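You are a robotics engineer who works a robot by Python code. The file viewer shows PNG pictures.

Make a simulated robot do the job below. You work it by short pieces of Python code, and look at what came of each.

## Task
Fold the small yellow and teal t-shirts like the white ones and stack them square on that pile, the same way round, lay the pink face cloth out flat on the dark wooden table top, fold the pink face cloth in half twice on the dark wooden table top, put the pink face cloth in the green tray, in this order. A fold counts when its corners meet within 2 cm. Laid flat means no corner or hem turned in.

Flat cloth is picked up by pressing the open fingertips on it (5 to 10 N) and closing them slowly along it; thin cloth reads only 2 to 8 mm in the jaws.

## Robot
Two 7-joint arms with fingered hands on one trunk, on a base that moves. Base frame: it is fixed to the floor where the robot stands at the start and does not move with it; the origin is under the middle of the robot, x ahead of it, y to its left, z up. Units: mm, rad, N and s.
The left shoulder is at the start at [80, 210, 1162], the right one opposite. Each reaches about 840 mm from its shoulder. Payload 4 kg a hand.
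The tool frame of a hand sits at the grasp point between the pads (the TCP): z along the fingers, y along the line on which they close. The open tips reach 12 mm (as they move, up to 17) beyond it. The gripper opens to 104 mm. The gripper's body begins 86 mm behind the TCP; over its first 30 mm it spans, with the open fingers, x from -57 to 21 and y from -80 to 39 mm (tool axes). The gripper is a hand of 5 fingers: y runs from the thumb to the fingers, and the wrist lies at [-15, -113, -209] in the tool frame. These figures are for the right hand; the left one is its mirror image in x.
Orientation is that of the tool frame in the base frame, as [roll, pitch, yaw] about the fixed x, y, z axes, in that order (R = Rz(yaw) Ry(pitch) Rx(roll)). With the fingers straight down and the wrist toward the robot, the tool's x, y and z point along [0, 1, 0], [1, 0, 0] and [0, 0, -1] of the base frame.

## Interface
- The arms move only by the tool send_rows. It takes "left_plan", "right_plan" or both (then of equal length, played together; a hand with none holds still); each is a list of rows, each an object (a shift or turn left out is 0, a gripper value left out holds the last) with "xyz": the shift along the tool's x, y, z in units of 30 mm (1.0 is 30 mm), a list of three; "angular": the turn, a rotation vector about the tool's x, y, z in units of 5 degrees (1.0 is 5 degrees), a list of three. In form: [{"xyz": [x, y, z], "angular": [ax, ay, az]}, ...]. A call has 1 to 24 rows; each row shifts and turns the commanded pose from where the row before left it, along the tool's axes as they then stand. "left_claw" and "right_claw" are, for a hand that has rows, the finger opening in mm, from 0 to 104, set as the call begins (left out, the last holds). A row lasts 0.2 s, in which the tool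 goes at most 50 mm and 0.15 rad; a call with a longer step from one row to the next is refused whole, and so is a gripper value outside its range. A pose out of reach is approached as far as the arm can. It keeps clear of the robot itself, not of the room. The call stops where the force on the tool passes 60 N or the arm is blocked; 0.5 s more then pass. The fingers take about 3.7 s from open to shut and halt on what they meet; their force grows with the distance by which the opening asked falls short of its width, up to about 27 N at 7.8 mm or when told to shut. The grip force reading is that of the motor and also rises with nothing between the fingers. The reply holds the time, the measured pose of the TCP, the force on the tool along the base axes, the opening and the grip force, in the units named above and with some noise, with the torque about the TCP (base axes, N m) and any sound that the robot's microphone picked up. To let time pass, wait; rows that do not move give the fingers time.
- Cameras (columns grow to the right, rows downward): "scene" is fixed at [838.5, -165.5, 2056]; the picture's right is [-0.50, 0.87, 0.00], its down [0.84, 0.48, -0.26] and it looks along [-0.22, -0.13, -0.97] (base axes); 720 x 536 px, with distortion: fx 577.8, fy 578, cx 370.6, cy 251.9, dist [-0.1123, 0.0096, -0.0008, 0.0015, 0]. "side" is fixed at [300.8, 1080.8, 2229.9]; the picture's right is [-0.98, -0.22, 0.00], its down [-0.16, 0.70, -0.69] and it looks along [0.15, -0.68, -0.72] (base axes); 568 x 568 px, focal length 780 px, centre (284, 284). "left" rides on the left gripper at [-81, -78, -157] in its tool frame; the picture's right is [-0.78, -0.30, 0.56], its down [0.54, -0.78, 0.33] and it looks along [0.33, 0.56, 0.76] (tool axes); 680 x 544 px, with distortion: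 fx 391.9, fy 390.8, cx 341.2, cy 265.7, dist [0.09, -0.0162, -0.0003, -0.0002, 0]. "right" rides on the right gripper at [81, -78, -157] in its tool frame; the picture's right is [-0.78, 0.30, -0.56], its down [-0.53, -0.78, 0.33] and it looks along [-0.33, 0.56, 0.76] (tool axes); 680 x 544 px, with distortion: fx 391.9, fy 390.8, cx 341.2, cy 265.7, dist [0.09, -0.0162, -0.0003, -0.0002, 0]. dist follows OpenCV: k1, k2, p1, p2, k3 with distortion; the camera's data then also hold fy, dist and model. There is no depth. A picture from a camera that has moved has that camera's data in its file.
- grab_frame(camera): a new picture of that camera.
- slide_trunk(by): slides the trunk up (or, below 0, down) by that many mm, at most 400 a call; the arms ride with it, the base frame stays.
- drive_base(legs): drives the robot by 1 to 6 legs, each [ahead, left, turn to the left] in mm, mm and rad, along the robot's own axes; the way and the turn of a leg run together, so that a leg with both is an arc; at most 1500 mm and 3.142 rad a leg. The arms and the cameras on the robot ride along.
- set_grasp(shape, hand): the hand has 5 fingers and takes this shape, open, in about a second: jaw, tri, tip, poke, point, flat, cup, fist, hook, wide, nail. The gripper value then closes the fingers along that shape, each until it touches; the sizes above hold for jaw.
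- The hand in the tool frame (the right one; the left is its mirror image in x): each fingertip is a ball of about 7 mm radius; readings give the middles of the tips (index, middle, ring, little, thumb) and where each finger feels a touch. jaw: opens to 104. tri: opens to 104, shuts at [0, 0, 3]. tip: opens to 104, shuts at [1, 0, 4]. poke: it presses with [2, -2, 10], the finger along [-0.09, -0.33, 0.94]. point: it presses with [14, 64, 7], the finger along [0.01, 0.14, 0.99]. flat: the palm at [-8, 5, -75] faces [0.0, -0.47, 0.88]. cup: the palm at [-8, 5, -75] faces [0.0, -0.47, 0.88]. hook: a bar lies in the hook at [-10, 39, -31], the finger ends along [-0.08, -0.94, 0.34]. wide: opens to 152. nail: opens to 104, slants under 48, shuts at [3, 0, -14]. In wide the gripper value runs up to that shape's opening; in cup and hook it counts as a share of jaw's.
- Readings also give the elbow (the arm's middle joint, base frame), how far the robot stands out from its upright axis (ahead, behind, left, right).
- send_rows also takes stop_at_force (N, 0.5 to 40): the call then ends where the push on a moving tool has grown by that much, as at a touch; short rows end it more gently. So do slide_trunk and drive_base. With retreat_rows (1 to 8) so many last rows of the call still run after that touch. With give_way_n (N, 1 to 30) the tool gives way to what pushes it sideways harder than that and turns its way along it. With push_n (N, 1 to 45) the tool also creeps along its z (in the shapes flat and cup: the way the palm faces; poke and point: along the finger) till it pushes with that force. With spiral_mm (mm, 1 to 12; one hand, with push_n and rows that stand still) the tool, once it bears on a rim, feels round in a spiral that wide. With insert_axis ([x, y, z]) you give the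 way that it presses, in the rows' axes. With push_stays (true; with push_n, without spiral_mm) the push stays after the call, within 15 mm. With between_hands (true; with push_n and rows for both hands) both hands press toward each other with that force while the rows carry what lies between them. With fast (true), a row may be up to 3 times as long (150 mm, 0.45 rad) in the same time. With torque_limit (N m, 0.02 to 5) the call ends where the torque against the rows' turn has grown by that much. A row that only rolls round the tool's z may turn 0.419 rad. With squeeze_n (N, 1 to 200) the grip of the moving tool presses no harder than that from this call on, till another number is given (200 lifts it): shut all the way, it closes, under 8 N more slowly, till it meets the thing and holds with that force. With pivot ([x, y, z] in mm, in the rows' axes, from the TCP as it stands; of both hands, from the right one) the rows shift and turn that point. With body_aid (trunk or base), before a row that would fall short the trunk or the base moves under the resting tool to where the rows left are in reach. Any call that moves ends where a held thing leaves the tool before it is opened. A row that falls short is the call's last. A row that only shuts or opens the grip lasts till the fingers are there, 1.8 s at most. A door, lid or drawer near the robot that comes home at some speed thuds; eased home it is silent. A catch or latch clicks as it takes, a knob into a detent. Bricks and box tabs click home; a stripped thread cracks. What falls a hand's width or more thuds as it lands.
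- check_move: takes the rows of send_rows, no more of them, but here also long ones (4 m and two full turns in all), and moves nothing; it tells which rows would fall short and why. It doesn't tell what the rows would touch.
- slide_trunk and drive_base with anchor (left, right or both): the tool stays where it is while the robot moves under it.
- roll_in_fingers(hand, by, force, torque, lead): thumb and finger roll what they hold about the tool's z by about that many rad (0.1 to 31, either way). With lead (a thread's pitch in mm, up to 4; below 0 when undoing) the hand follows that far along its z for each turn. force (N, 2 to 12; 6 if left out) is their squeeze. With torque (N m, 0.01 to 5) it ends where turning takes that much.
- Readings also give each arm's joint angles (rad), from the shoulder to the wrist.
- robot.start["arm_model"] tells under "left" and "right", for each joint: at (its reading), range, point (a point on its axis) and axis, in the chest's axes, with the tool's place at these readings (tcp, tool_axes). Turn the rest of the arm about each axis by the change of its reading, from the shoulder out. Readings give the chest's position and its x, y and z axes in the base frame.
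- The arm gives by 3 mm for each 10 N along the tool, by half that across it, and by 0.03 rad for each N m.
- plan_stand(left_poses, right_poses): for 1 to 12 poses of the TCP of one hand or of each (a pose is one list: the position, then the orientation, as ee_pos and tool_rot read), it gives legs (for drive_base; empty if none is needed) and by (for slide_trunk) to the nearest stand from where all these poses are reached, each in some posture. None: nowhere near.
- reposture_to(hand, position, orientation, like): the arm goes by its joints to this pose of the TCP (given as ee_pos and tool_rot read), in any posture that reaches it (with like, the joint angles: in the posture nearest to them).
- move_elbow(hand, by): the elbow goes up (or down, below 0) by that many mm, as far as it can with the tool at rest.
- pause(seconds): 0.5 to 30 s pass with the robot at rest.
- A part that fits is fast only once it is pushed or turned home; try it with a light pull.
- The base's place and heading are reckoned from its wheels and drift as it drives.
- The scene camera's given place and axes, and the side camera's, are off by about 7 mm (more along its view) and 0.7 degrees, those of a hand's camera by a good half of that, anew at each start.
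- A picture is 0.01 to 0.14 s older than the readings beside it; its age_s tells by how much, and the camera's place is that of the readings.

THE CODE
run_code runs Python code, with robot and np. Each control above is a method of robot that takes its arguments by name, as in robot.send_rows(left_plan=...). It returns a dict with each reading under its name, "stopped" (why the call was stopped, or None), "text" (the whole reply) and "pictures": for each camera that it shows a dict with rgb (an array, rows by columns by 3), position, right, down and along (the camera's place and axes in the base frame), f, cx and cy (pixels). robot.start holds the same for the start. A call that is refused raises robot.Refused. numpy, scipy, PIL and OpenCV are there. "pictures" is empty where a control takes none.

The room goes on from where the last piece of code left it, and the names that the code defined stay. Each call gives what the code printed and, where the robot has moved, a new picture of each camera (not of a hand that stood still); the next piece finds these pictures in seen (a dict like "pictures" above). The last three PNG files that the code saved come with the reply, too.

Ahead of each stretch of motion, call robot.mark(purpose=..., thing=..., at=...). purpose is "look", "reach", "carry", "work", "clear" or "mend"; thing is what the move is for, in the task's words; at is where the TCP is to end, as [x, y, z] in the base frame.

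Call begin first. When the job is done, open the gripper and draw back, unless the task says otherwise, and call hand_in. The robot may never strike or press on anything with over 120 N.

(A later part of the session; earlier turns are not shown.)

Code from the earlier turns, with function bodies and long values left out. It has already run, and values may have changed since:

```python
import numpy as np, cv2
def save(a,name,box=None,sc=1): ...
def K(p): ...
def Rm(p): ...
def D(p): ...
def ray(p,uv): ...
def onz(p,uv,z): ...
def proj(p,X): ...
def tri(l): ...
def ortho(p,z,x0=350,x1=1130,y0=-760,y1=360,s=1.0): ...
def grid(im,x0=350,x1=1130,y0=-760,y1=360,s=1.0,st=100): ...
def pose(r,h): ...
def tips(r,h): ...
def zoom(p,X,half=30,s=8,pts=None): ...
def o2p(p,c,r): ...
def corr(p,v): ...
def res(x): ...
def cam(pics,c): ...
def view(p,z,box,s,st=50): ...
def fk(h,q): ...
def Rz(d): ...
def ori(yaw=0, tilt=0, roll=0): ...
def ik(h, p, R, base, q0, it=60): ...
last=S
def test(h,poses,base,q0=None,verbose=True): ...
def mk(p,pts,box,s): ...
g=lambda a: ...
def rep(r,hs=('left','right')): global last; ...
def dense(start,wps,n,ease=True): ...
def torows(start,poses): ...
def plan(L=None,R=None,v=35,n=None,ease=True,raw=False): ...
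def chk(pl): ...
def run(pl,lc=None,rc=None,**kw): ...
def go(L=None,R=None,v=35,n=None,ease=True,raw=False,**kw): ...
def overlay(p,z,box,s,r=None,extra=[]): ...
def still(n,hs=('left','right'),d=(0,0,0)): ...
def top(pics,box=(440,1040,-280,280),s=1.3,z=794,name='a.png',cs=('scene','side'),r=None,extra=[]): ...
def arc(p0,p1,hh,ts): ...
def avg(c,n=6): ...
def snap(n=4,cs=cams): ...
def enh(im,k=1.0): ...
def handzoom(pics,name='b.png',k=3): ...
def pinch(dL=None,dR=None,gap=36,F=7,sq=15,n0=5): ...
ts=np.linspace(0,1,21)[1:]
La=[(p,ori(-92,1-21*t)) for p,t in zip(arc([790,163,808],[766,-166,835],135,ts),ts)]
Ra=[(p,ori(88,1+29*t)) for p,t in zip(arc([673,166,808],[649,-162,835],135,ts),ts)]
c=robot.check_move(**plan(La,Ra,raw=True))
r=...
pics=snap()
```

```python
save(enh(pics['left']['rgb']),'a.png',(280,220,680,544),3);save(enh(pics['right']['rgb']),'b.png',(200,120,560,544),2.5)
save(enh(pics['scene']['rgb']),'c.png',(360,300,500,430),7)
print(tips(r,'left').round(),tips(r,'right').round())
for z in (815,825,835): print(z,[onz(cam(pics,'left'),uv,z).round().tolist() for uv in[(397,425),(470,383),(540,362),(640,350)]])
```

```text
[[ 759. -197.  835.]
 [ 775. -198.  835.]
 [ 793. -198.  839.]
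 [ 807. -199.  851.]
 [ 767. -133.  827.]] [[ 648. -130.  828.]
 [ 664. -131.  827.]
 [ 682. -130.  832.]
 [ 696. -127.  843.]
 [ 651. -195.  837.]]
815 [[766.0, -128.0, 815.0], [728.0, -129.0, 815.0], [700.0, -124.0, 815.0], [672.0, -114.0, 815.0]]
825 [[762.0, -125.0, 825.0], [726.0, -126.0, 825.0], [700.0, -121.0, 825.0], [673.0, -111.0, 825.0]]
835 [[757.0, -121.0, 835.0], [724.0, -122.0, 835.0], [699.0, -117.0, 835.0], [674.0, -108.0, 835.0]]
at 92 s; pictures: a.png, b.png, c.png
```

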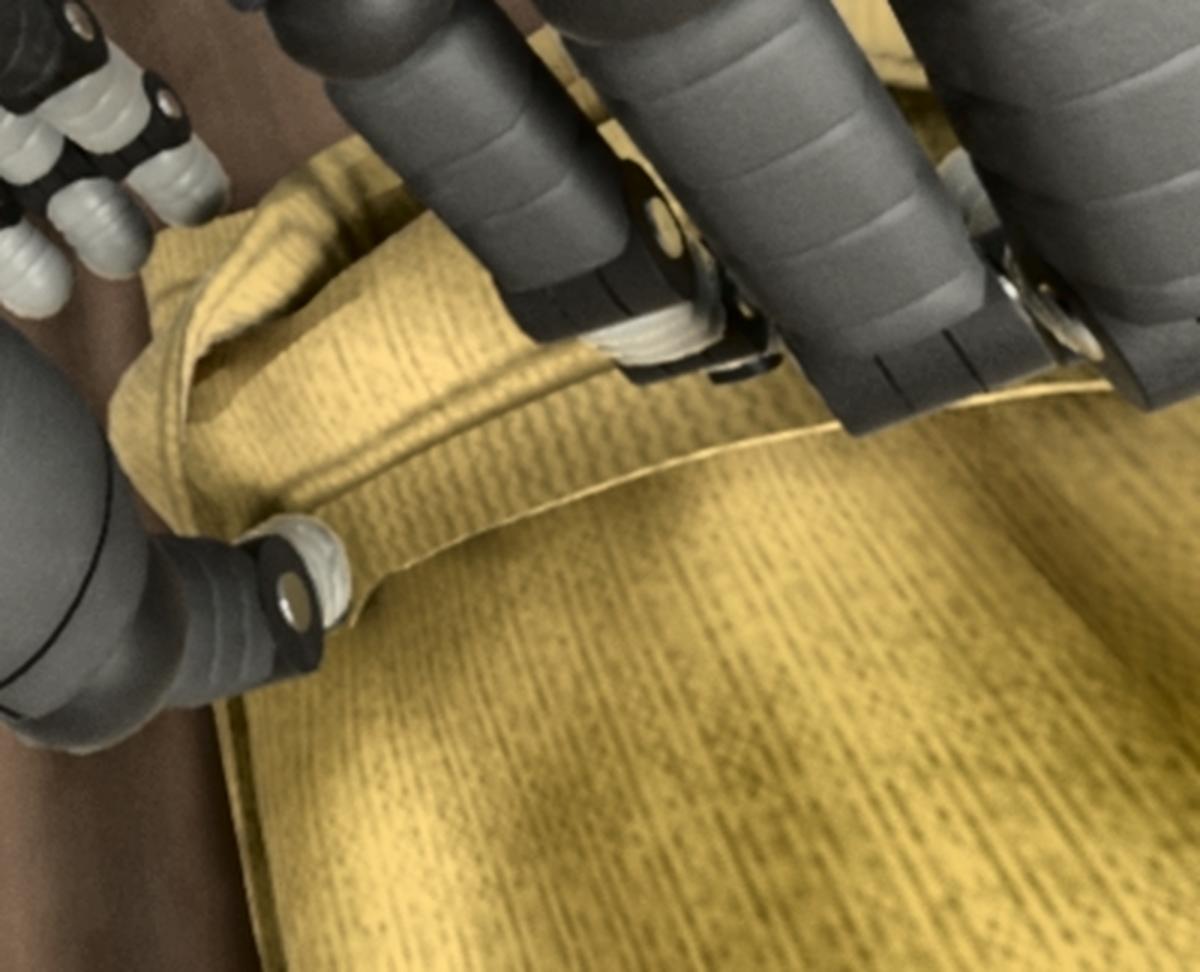

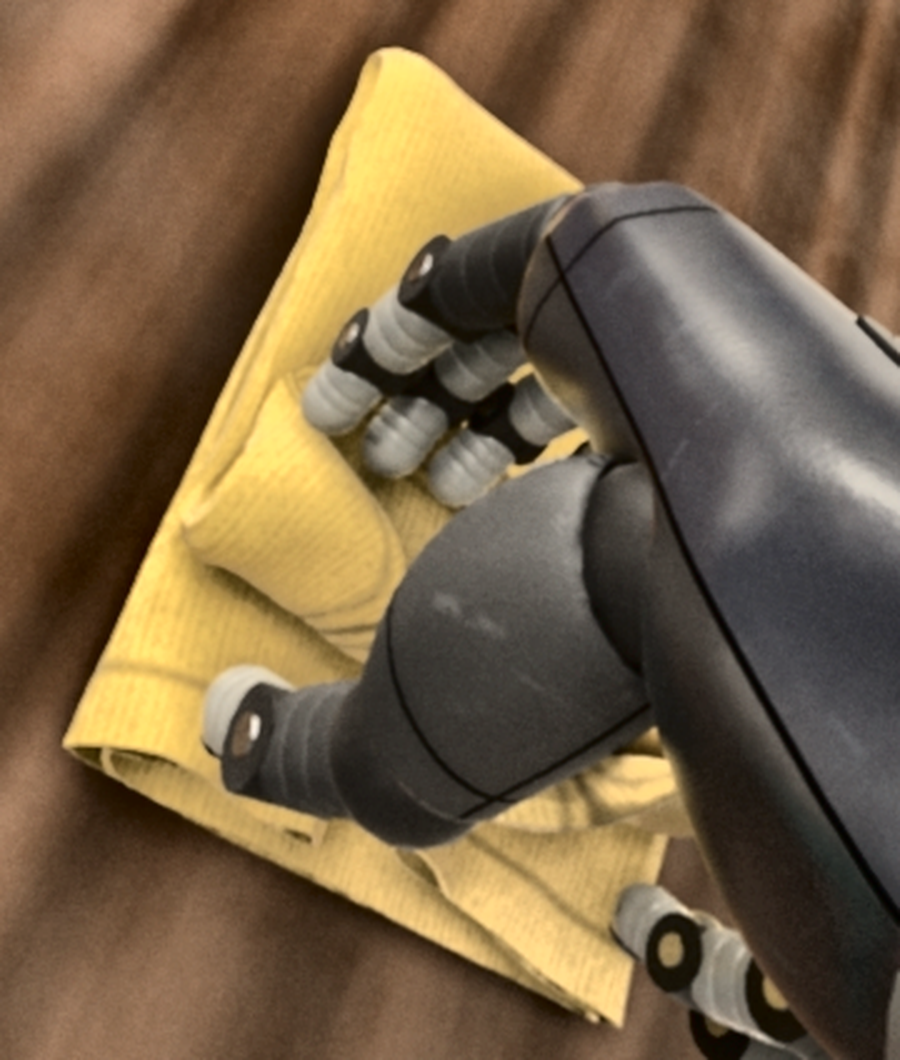

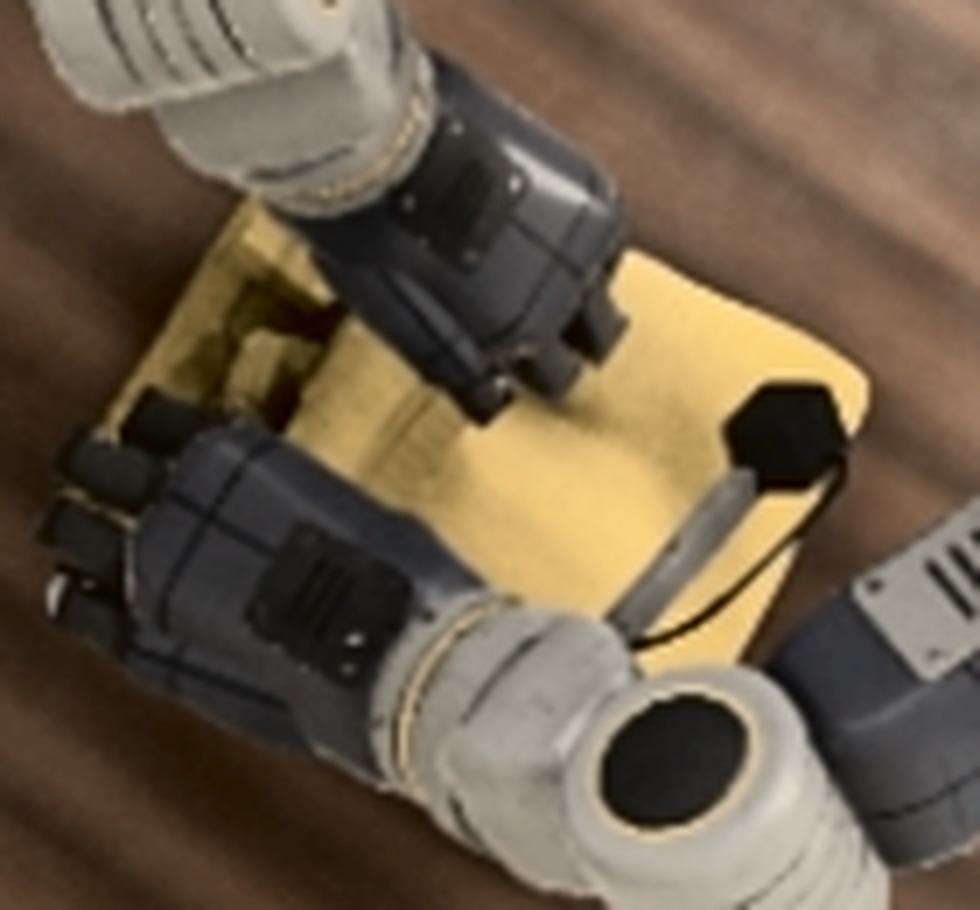

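```python
robot.mark(purpose='work',thing='yellow t-shirt, brush the collar flat',at=[758,-240,835])
def at_tip(h,i,X,R):
    return np.array(X,float)-R@np.array(last[h+'_fingertips'][i]),R
RL,RR=ori(-92,18),ori(88,-18)
Lw=[at_tip('left',4,X,RL) for X in([762,-110,834],[757,-104,826],[756,-116,820],[754,-150,820],[752,-190,821])]
Rw=[at_tip('right',1,X,RR) for X in([668,-102,835],[671,-95,827],[671,-106,821],[670,-146,820],[668,-188,821])]
r=go(Lw,Rw,v=14)
pics=snap(); top(pics,(560,880,-280,120),1.8,z=810,r=r)
```

```text
t 95.7 stopped None base [260.9, -58.7, 0.007] chest 1271.4
  l [749.9, -221.5, 833.6] [162.   0.  -2.] F [0.2, 1.8, -1.0] gap 49.8 gf 0.1 el [507.0, 96.0, 1028.0]
  r [655.7, -216.8, 834.7] [-162.   -0.  178.] F [1.8, 1.7, 1.8] gap 50.1 gf 0.1 el [454.0, -473.0, 1081.0]
  >> left joints allow a turn about the tool's z of: [0.524, -1.571] | right joints allow a turn about the tool's z of: [2.793, -1.396]
at 96 s; pictures: scene, right, left, side, a.png
```

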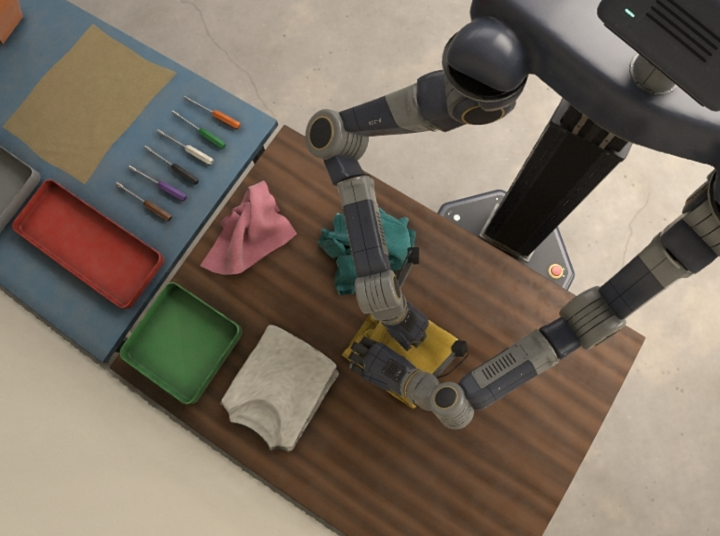

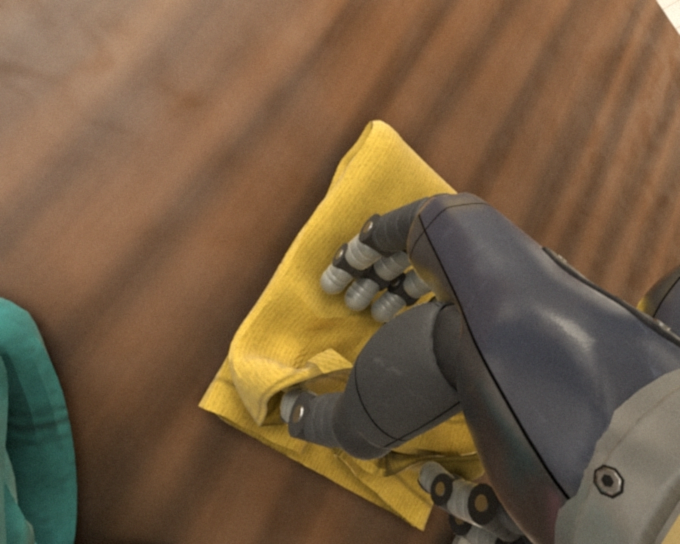

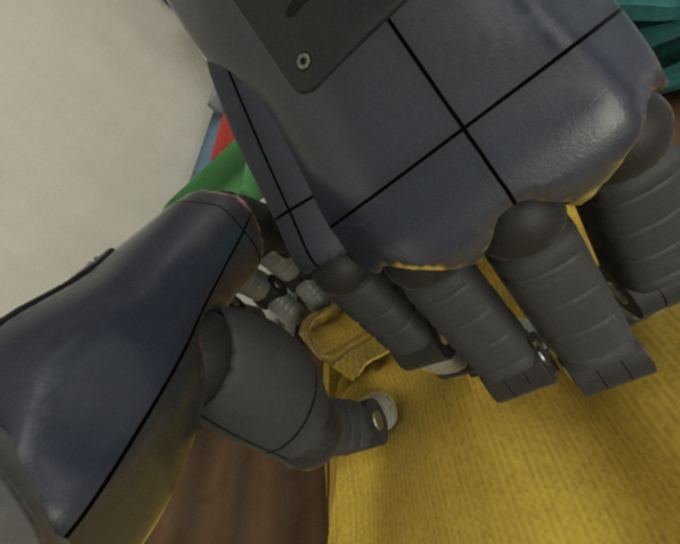

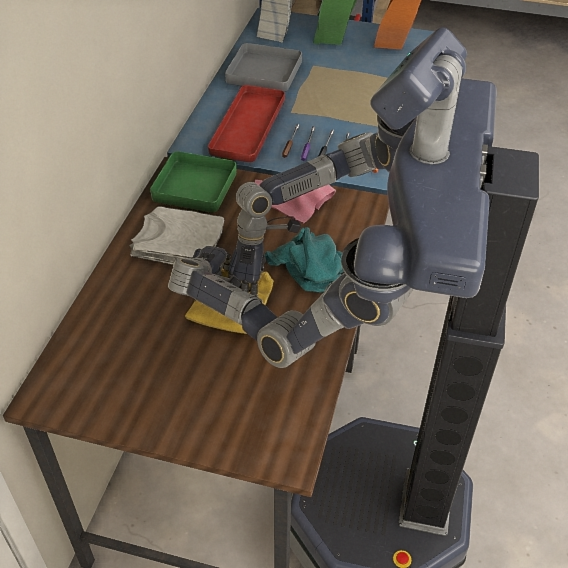

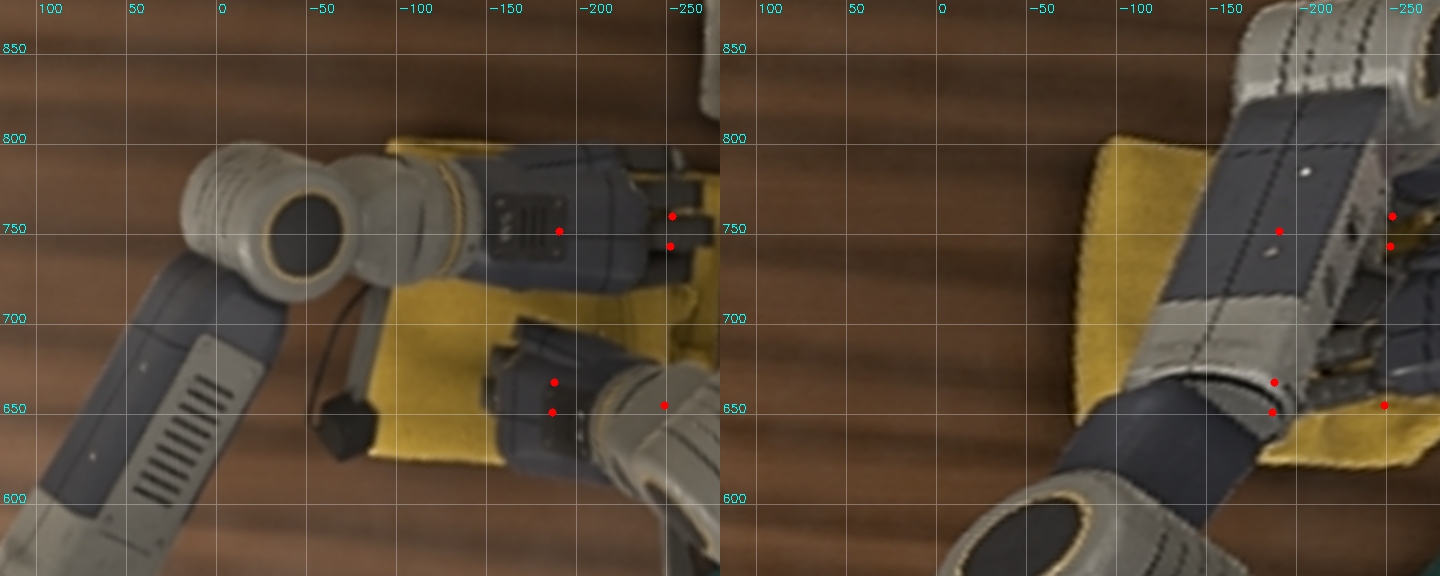

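```python
robot.mark(purpose='mend',thing='yellow t-shirt, hold it at the fold to flatten the collar',at=[714,-92,850])
r=go(L=[([750,-215,858],ori(-92,18)),([725,-140,868],ori(-93,22)),([714,-92,855],ori(-94,22))],R=[([656,-219,858],ori(88,-16)),([672,-235,880],ori(88,-5))],v=25,lc=40)
pics=snap(); top(pics,(580,840,-330,-40),2.0,z=810,r=r,cs=('scene','left','right'))
```

```text
t 98.6 stopped None base [260.9, -58.7, 0.007] chest 1271.4
  l [713.5, -91.1, 854.6] [158.   0.  -4.] F [-0.7, -0.2, -0.1] gap 38.1 gf 0.1 el [444.0, 151.0, 990.0]
  r [671.8, -234.4, 879.9] [-175.    0.  178.] F [-0.7, 1.4, 2.4] gap 50.1 gf 0.1 el [426.0, -486.0, 1082.0]
  >> left joints allow a turn about the tool's z of: [1.92, -4.538] | right joints allow a turn about the tool's z of: [3.316, -2.618]
at 99 s; pictures: scene, right, left, side, a.png
```

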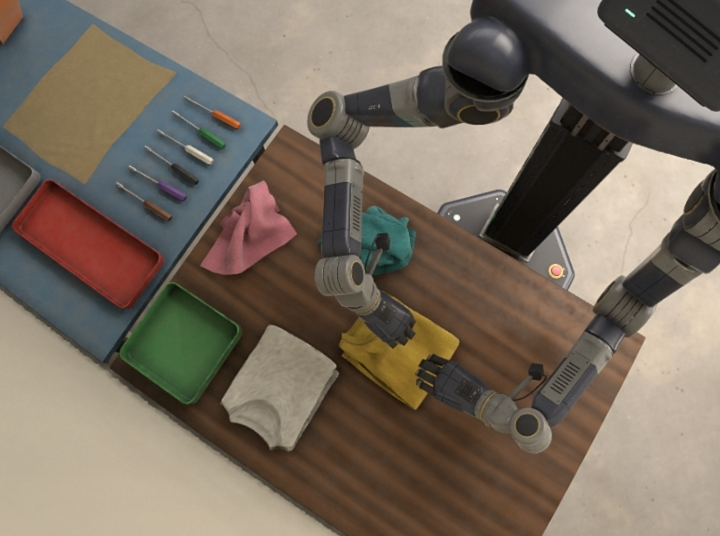

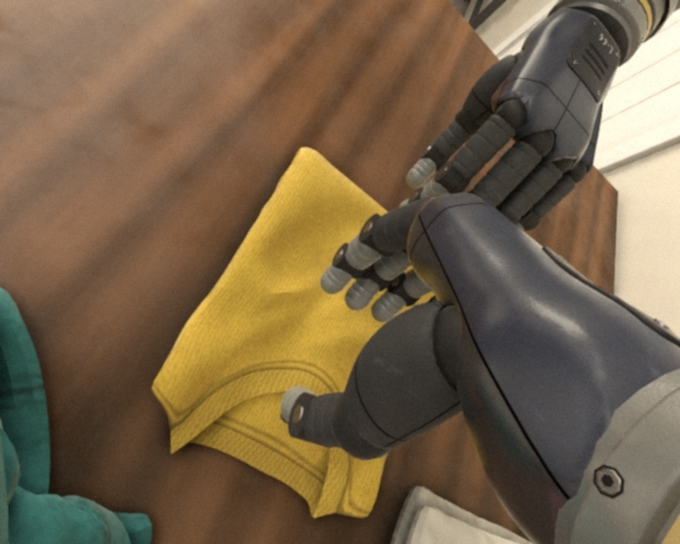

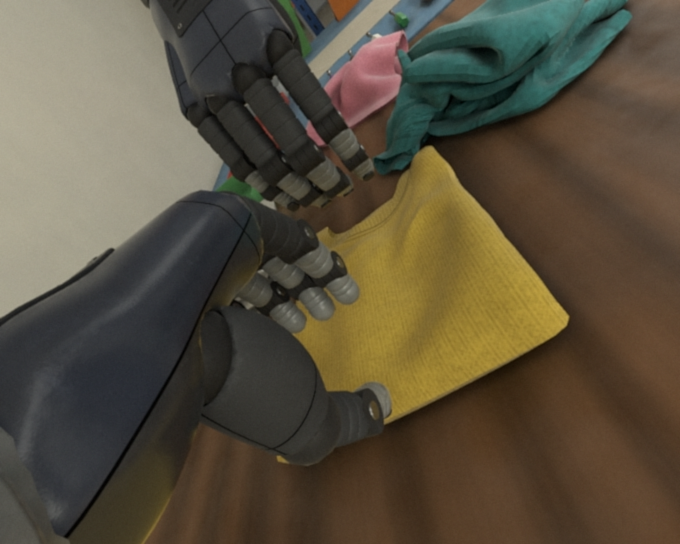

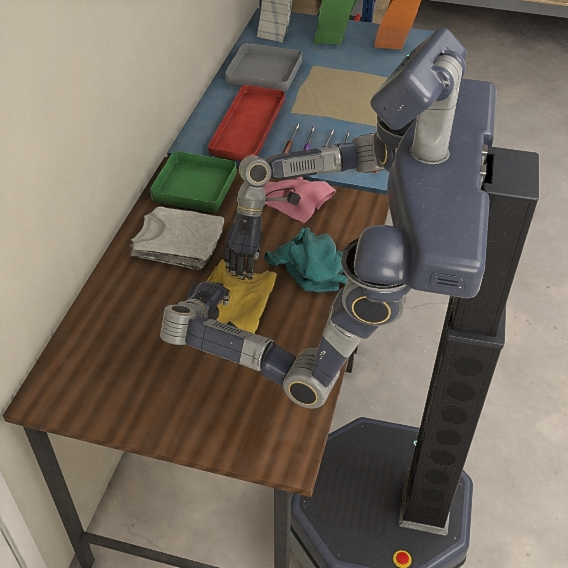

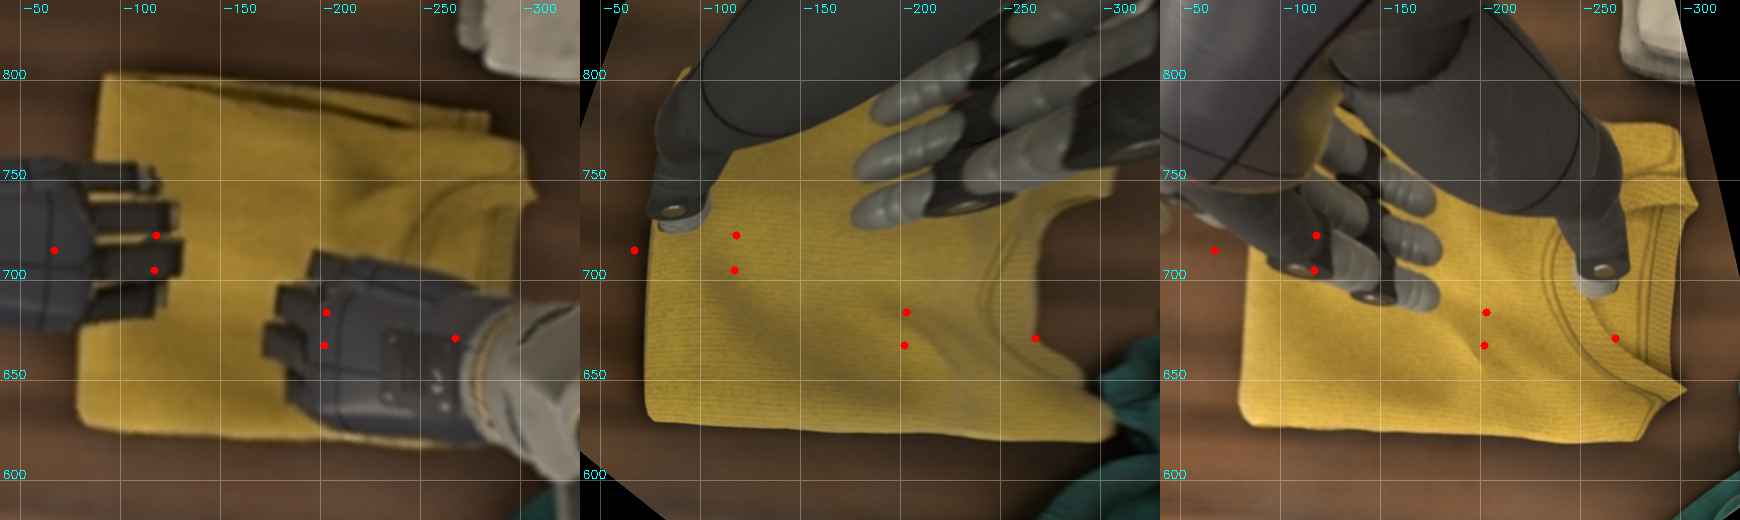

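```python
robot.mark(purpose='reach',thing='folded yellow t-shirt, fold edge',at=[714,-90,808])
r=go(L=[([714,-90,838],ori(-94.5,9)),([714,-90,816],ori(-94.5,5))],R=[([640,-290,930],ori(60,0)),([600,-400,990],ori(25,0))],v=35,lc=31)
r=pinch(dL=14,gap=31,F=6,sq=22,n0=6)
pics=snap(); handzoom(pics); top(pics,(580,840,-330,-40),2.0,z=810,r=r,cs=('scene','left','side'))
```

```text
t 101.5 stopped None base [260.8, -58.7, 0.007] chest 1270.9
  l [714.8, -90.5, 816.6] [175.   0.  -5.] F [-1.5, -0.3, 1.2] gap 32.7 gf 0.0 el [460.0, 149.0, 995.0]
  r [600.4, -400.5, 989.9] [-180.   -0.  115.] F [0.4, 2.0, -0.7] gap 50.1 gf 0.1 el [240.0, -548.0, 1318.0]
  >> left joints allow a turn about the tool's z of: [1.745, -4.014] | right joints allow a turn about the tool's z of: [0.0, -3.316]
t 103.1 stopped None base [260.9, -58.7, 0.007] chest 1271.0
  l [714.3, -91.2, 808.4] [175.   0.  -5.] F [-0.8, -0.1, 1.1] gap 32.7 gf 0.0 el [459.0, 149.0, 995.0]
  >> left_mean force: [-0.7, -0.15, 1.03] | right_mean force: [0.43, 1.58, -1.46] | left joints allow a turn about the tool's z of: [1.396, -4.014]
t 105.2 stopped None base [260.8, -58.7, 0.007] chest 1271.0
  l [713.0, -105.9, 806.9] [175.  -0.  -5.] F [-1.8, -0.9, 6.0] gap 0.0 gf 21.7 el [462.0, 145.0, 996.0]
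  >> left_mean force: [-1.62, -0.63, 6.63] | right_mean force: [0.08, 1.36, -1.2] | left joints allow a turn about the tool's z of: [1.222, -3.84]
left tips y [1.5, 1.2, -0.7, 1.8, -10.7]
at 105 s; pictures: scene, right, left, side, b.png, a.png
```

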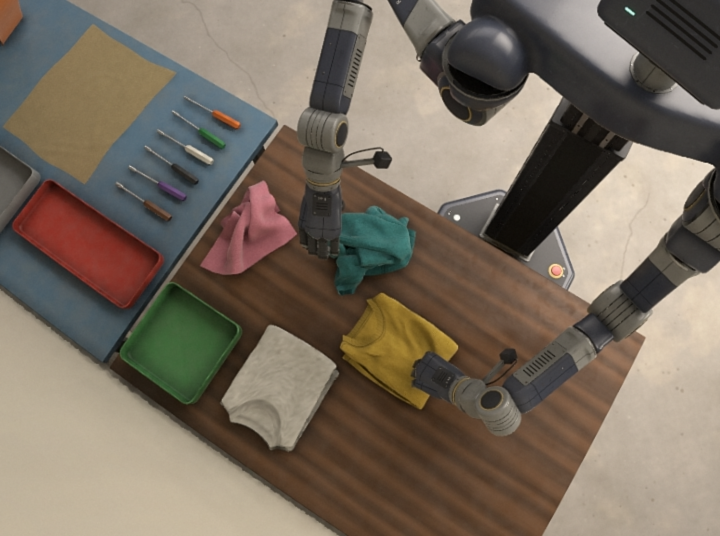

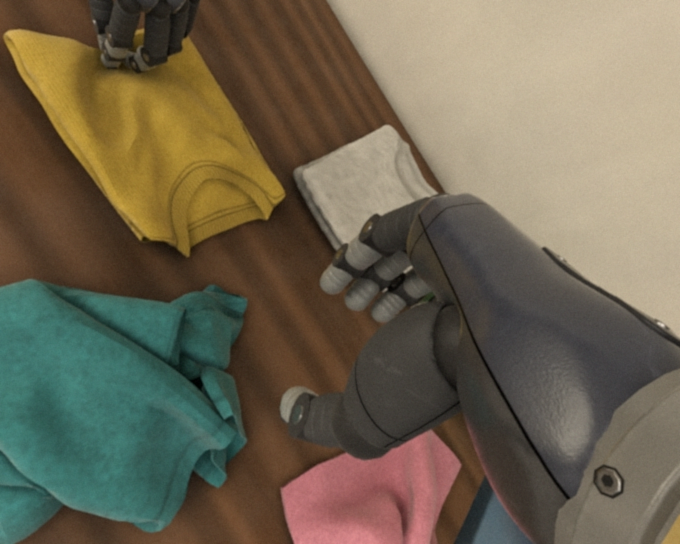

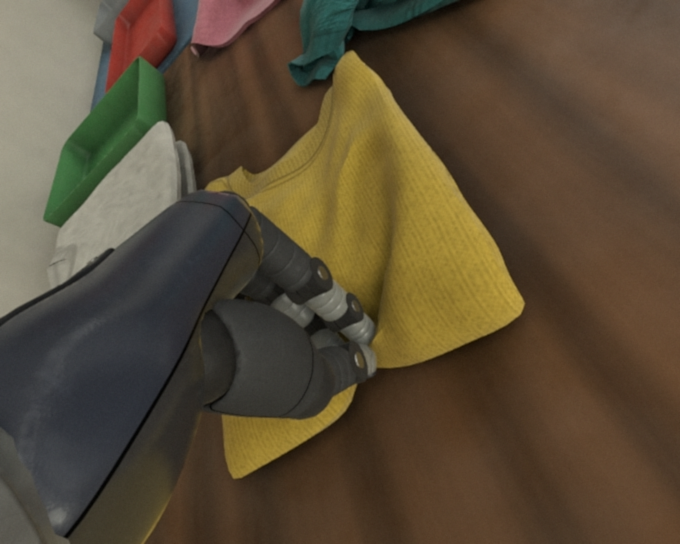

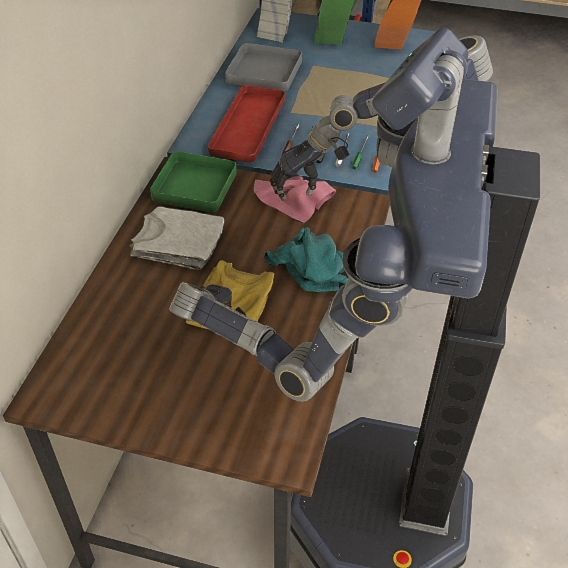

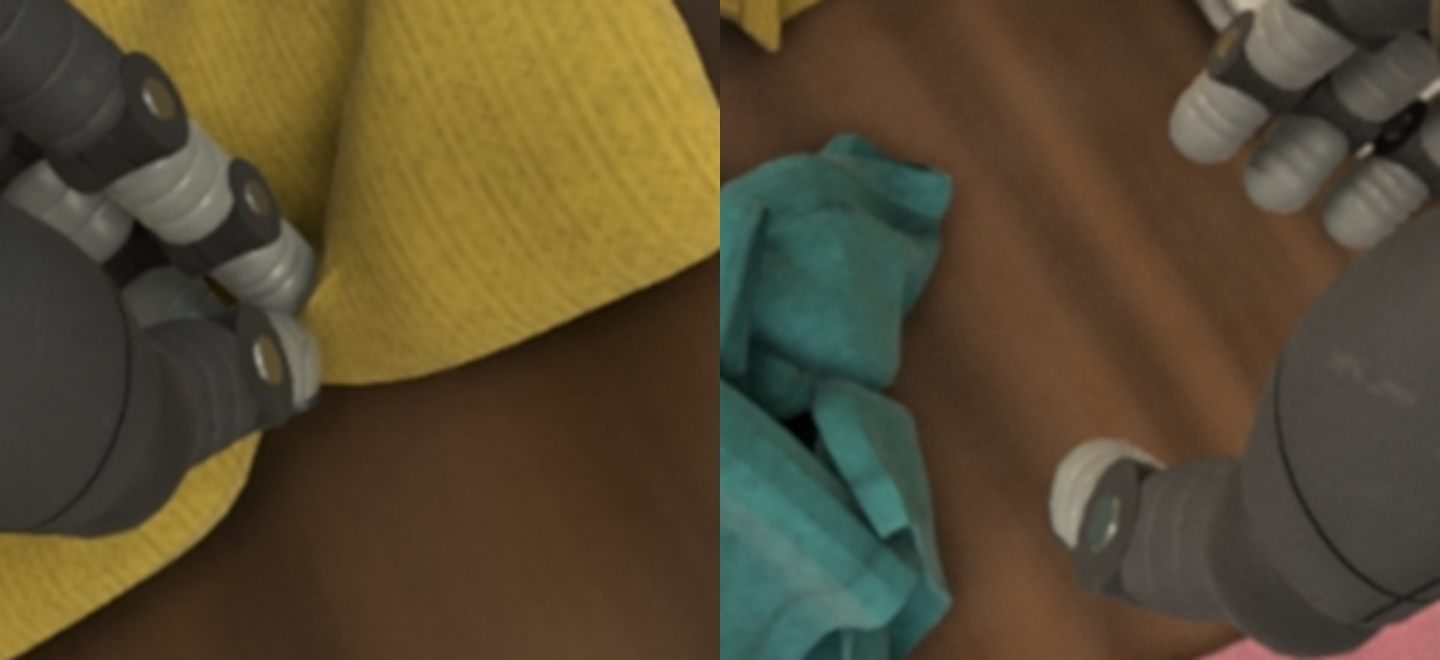

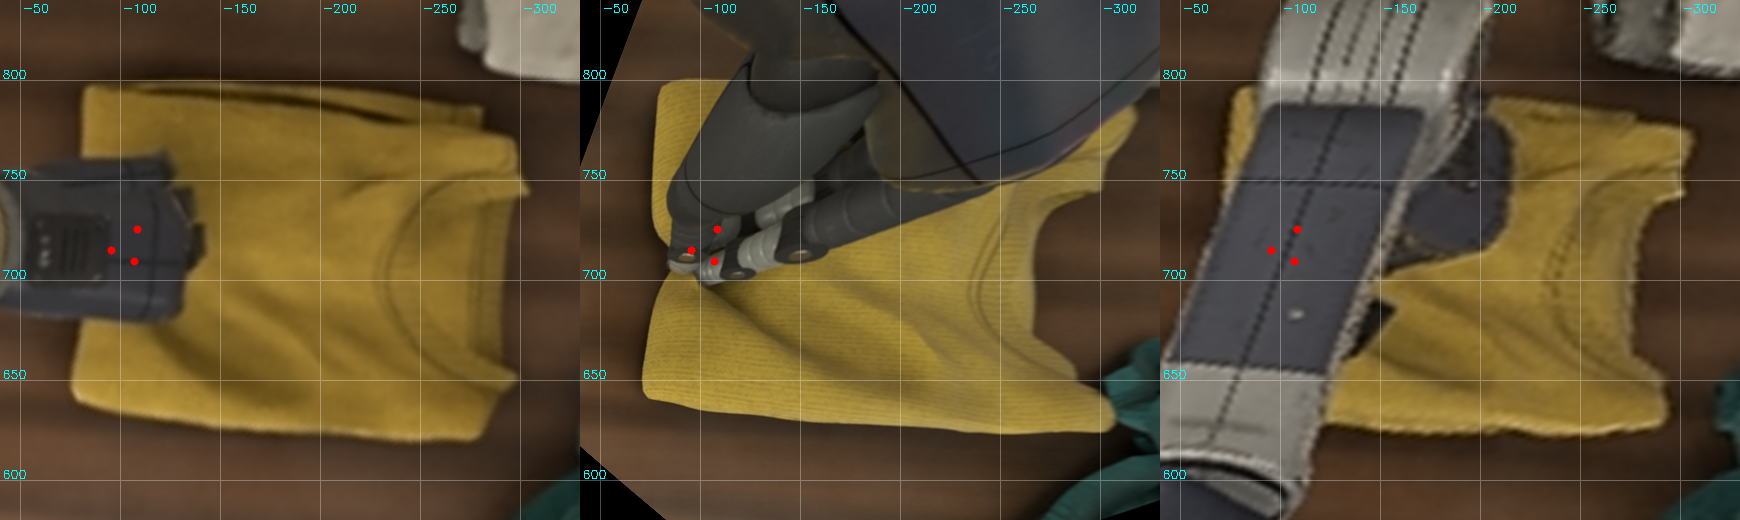

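```python
robot.mark(purpose='carry',thing='folded yellow t-shirt to the white pile',at=[815,-365,850])
r=go(L=[([713,-108,840],ori(-94.5,5)),([711,-135,900],ori(-94.5,5))],v=20)
pics=snap(); handzoom(pics)
print(last['left_fingertips'])
```

```text
t 107.3 stopped None base [260.8, -58.7, 0.007] chest 1270.9
  l [711.0, -135.3, 897.4] [175.   0.  -4.] F [-0.8, 0.3, -2.5] gap 0.0 gf 22.8 el [484.0, 134.9, 1008.0]
  >> left joints allow a turn about the tool's z of: [1.92, -4.014]
[[-6.7, 3.2, 3.9], [12.3, 1.2, 4.8], [28.3, -0.7, 0.3], [43.3, 1.8, -12.0], [-0.4, -8.4, 4.2]]
at 108 s; pictures: scene, left, side, b.png
```

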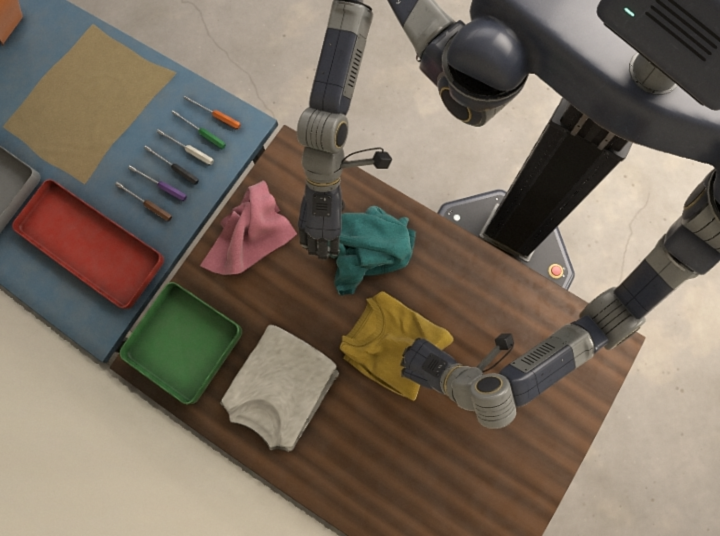

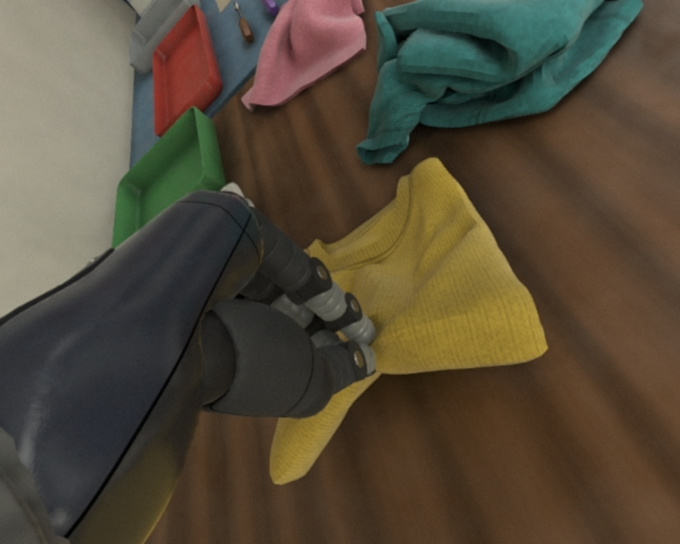

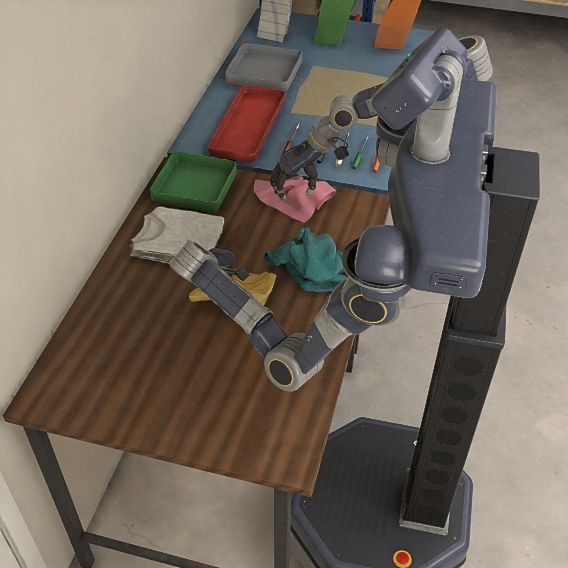

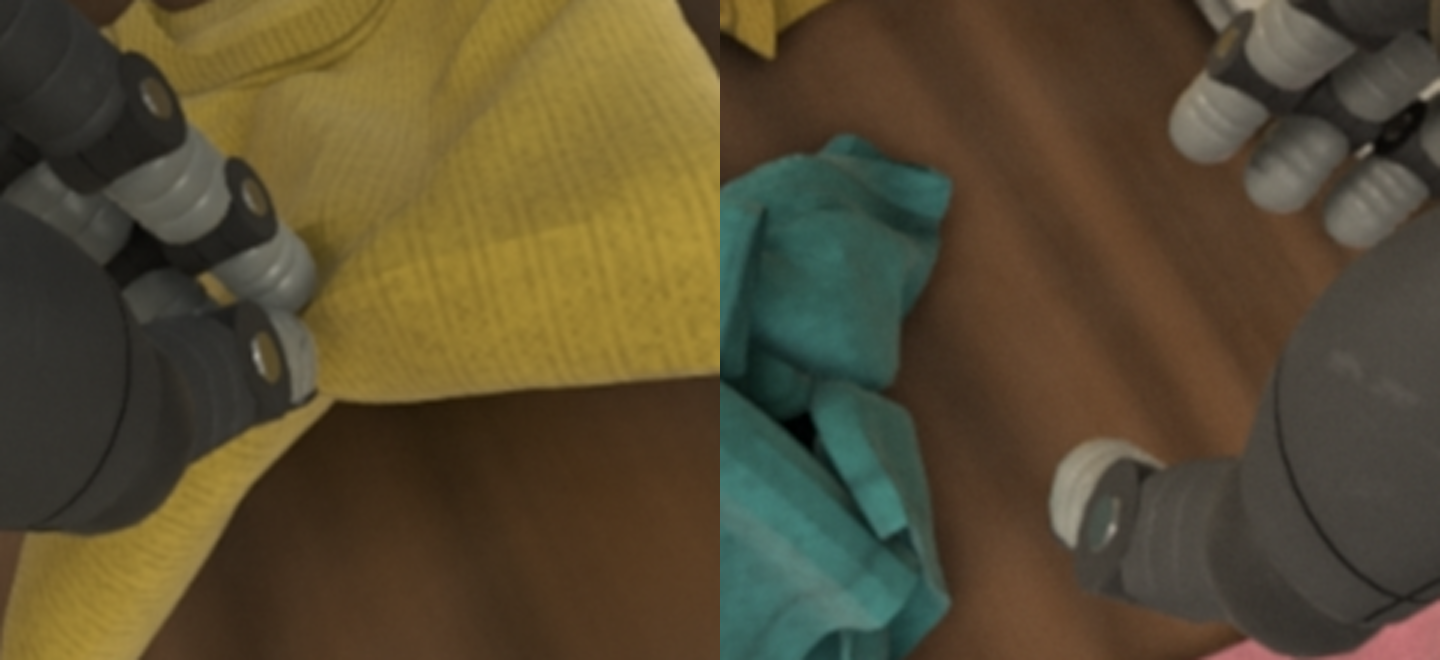

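```python
pl=plan(L=[([708,-185,990],ori(-94.5,5)),([712,-195,1050],ori(-85,5)),([800,-165,1075],ori(-30,10)),([860,-165,1075],ori(-1,15))],v=30)
c=chk(pl)
if 'every row' in c['text']:
    r=run(pl)
    pics=snap()
    save(pics['side']['rgb'],'a.png',(110,130,290,310),5); save(pics['scene']['rgb'],'b.png',(260,300,460,500),4)
```

```text
check 26 rows: every row is in reach
left fingertips at the last pose, as now bent (base frame): [[851.0, -170.0, 1072.0], [853.0, -152.0, 1071.0], [851.0, -136.0, 1074.0], [852.0, -121.0, 1087.0], [840.0, -163.0, 1069.0]]
t 110.8 stopped None base [260.9, -58.7, 0.007] chest 1270.9
  l [744.8, -179.9, 1069.4] [172.  -1.  31.] F [-1.8, 0.5, -1.9] gap 0.0 gf 21.5 el [532.0, 96.0, 1046.0]
  >> left joints allow a turn about the tool's z of: [1.92, -2.793]
t 114.0 stopped None base [260.9, -58.7, 0.007] chest 1271.0
  l [860.1, -164.4, 1075.5] [164.   0.  89.] F [-1.6, 1.6, -1.5] gap 0.0 gf 21.9 el [543.0, 51.0, 1074.0]
  >> left joints allow a turn about the tool's z of: [2.269, -1.222]
at 116 s; pictures: scene, left, side, a.png, b.png
```

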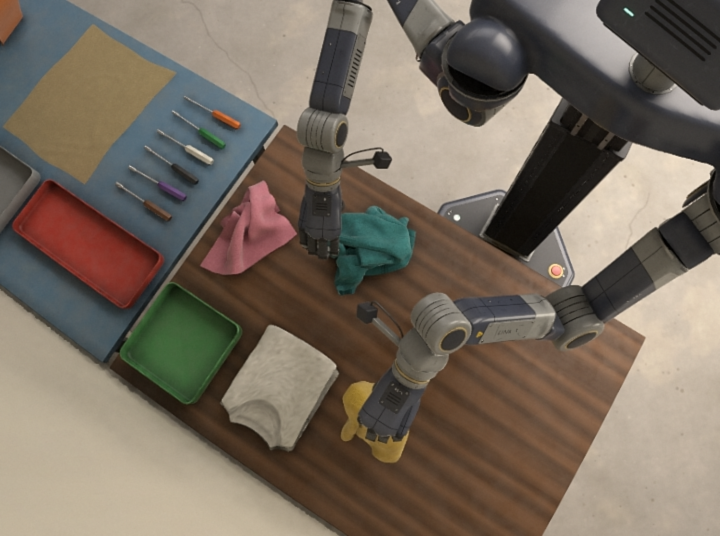

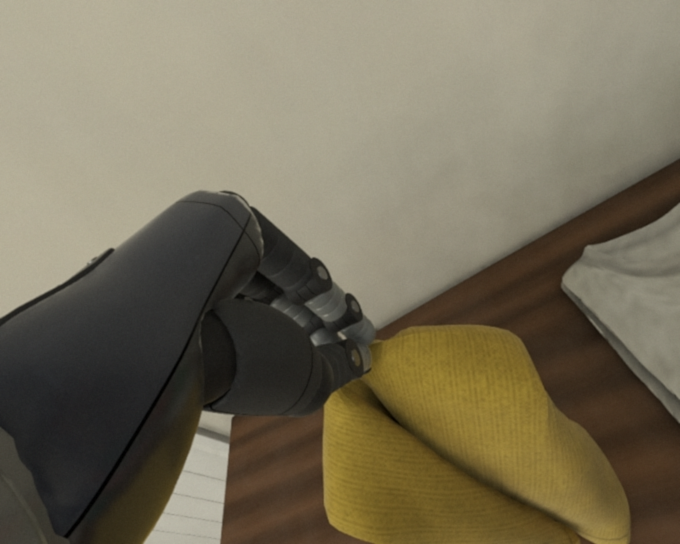

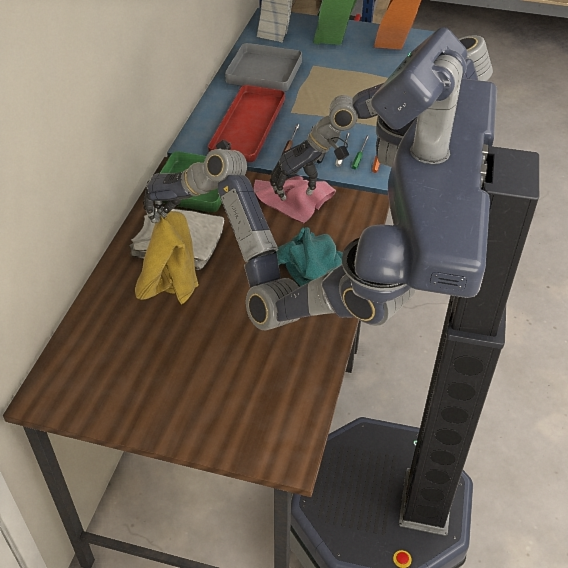

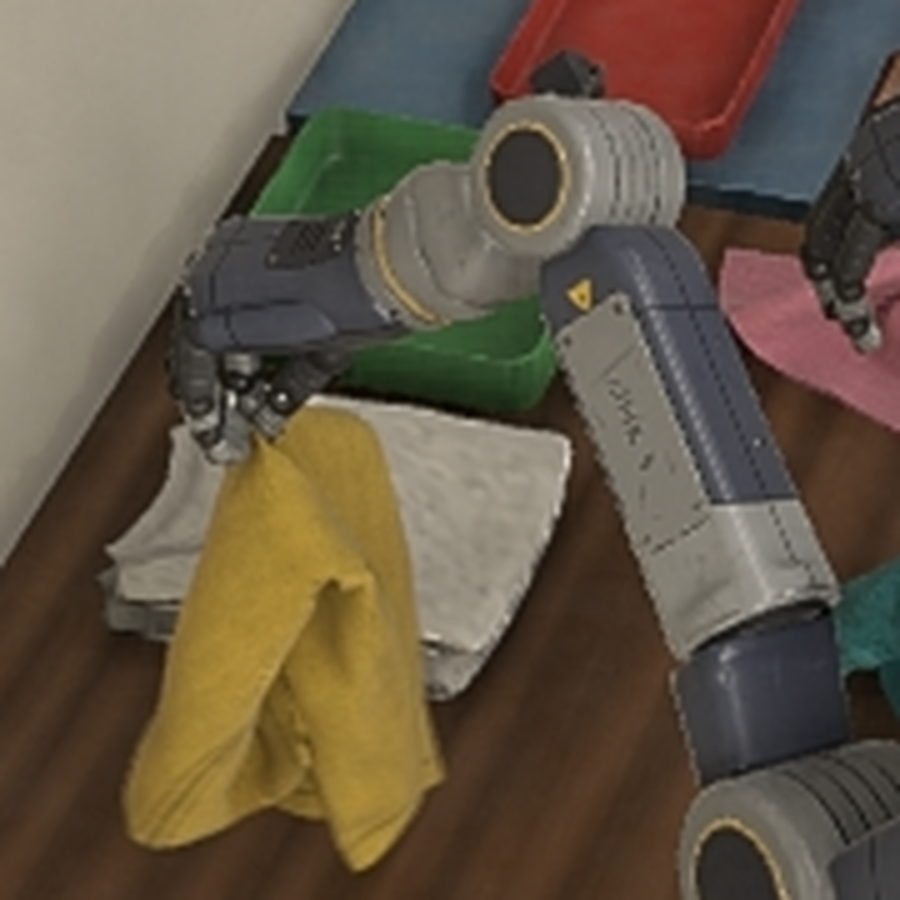

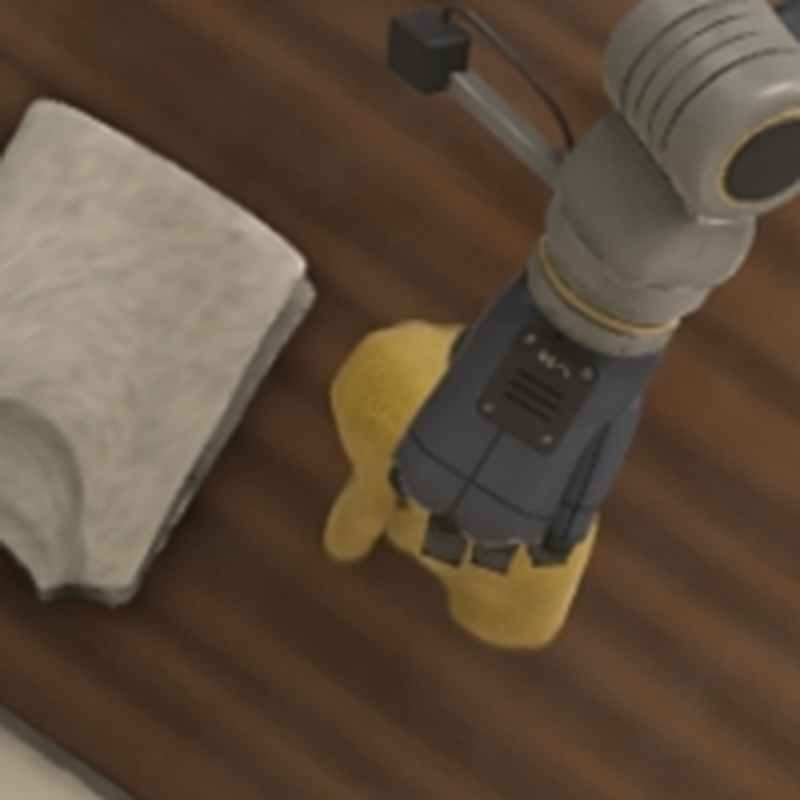

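```python
Cs,Cd,Cl=cam(pics,'scene'),cam(pics,'side'),cam(pics,'left')
print('Lshoulder',tri([(Cs,(390,460)),(Cd,(139,297))]))
print('R fold corner',tri([(Cl,(518,337)),(Cd,(184,214))]),tri([(Cl,(518,337)),(Cs,(354,384))]))
print('L fold corner',tri([(Cl,(330,525)),(Cd,(184,246))]))
print('R hem corner',tri([(Cl,(628,538)),(Cd,(198,286))]))
for z in(850,870): print('L hem',onz(Cd,(182,303),z).round(),'R sh',onz(Cs,(346,439),z).round())
save(enh(pics['side']['rgb']),'a.png',(125,190,215,315),8); save(enh(pics['left']['rgb']),'b.png',(280,280,680,544),3)
print(last['right_joint angles'],last['left_joint angles'])
```

```text
Lshoulder (array([913.7, -90.7, 857. ]), [2.2, 2.2])
R fold corner (array([ 836.5, -225.8, 1028.4]), [10.3, 10.3]) (array([ 826.1, -223.3, 1064.2]), [6.2, 6.2])
L fold corner (array([ 798. , -111.4, 1035.4]), [8.4, 8.4])
R hem corner (array([ 802.4, -197.4,  814.2]), [2.0, 2.0])
L hem [ 808. -102.  850.] R sh [ 925. -186.  850.]
L hem [801. -85. 870.] R sh [ 924. -186.  870.]
[1.864, 1.703, -1.969, 2.115, 1.698, -0.538, -0.339] [-0.494, 0.918, -0.353, 1.264, -0.325, -1.45, 0.71]
at 116 s; pictures: a.png, b.png
```

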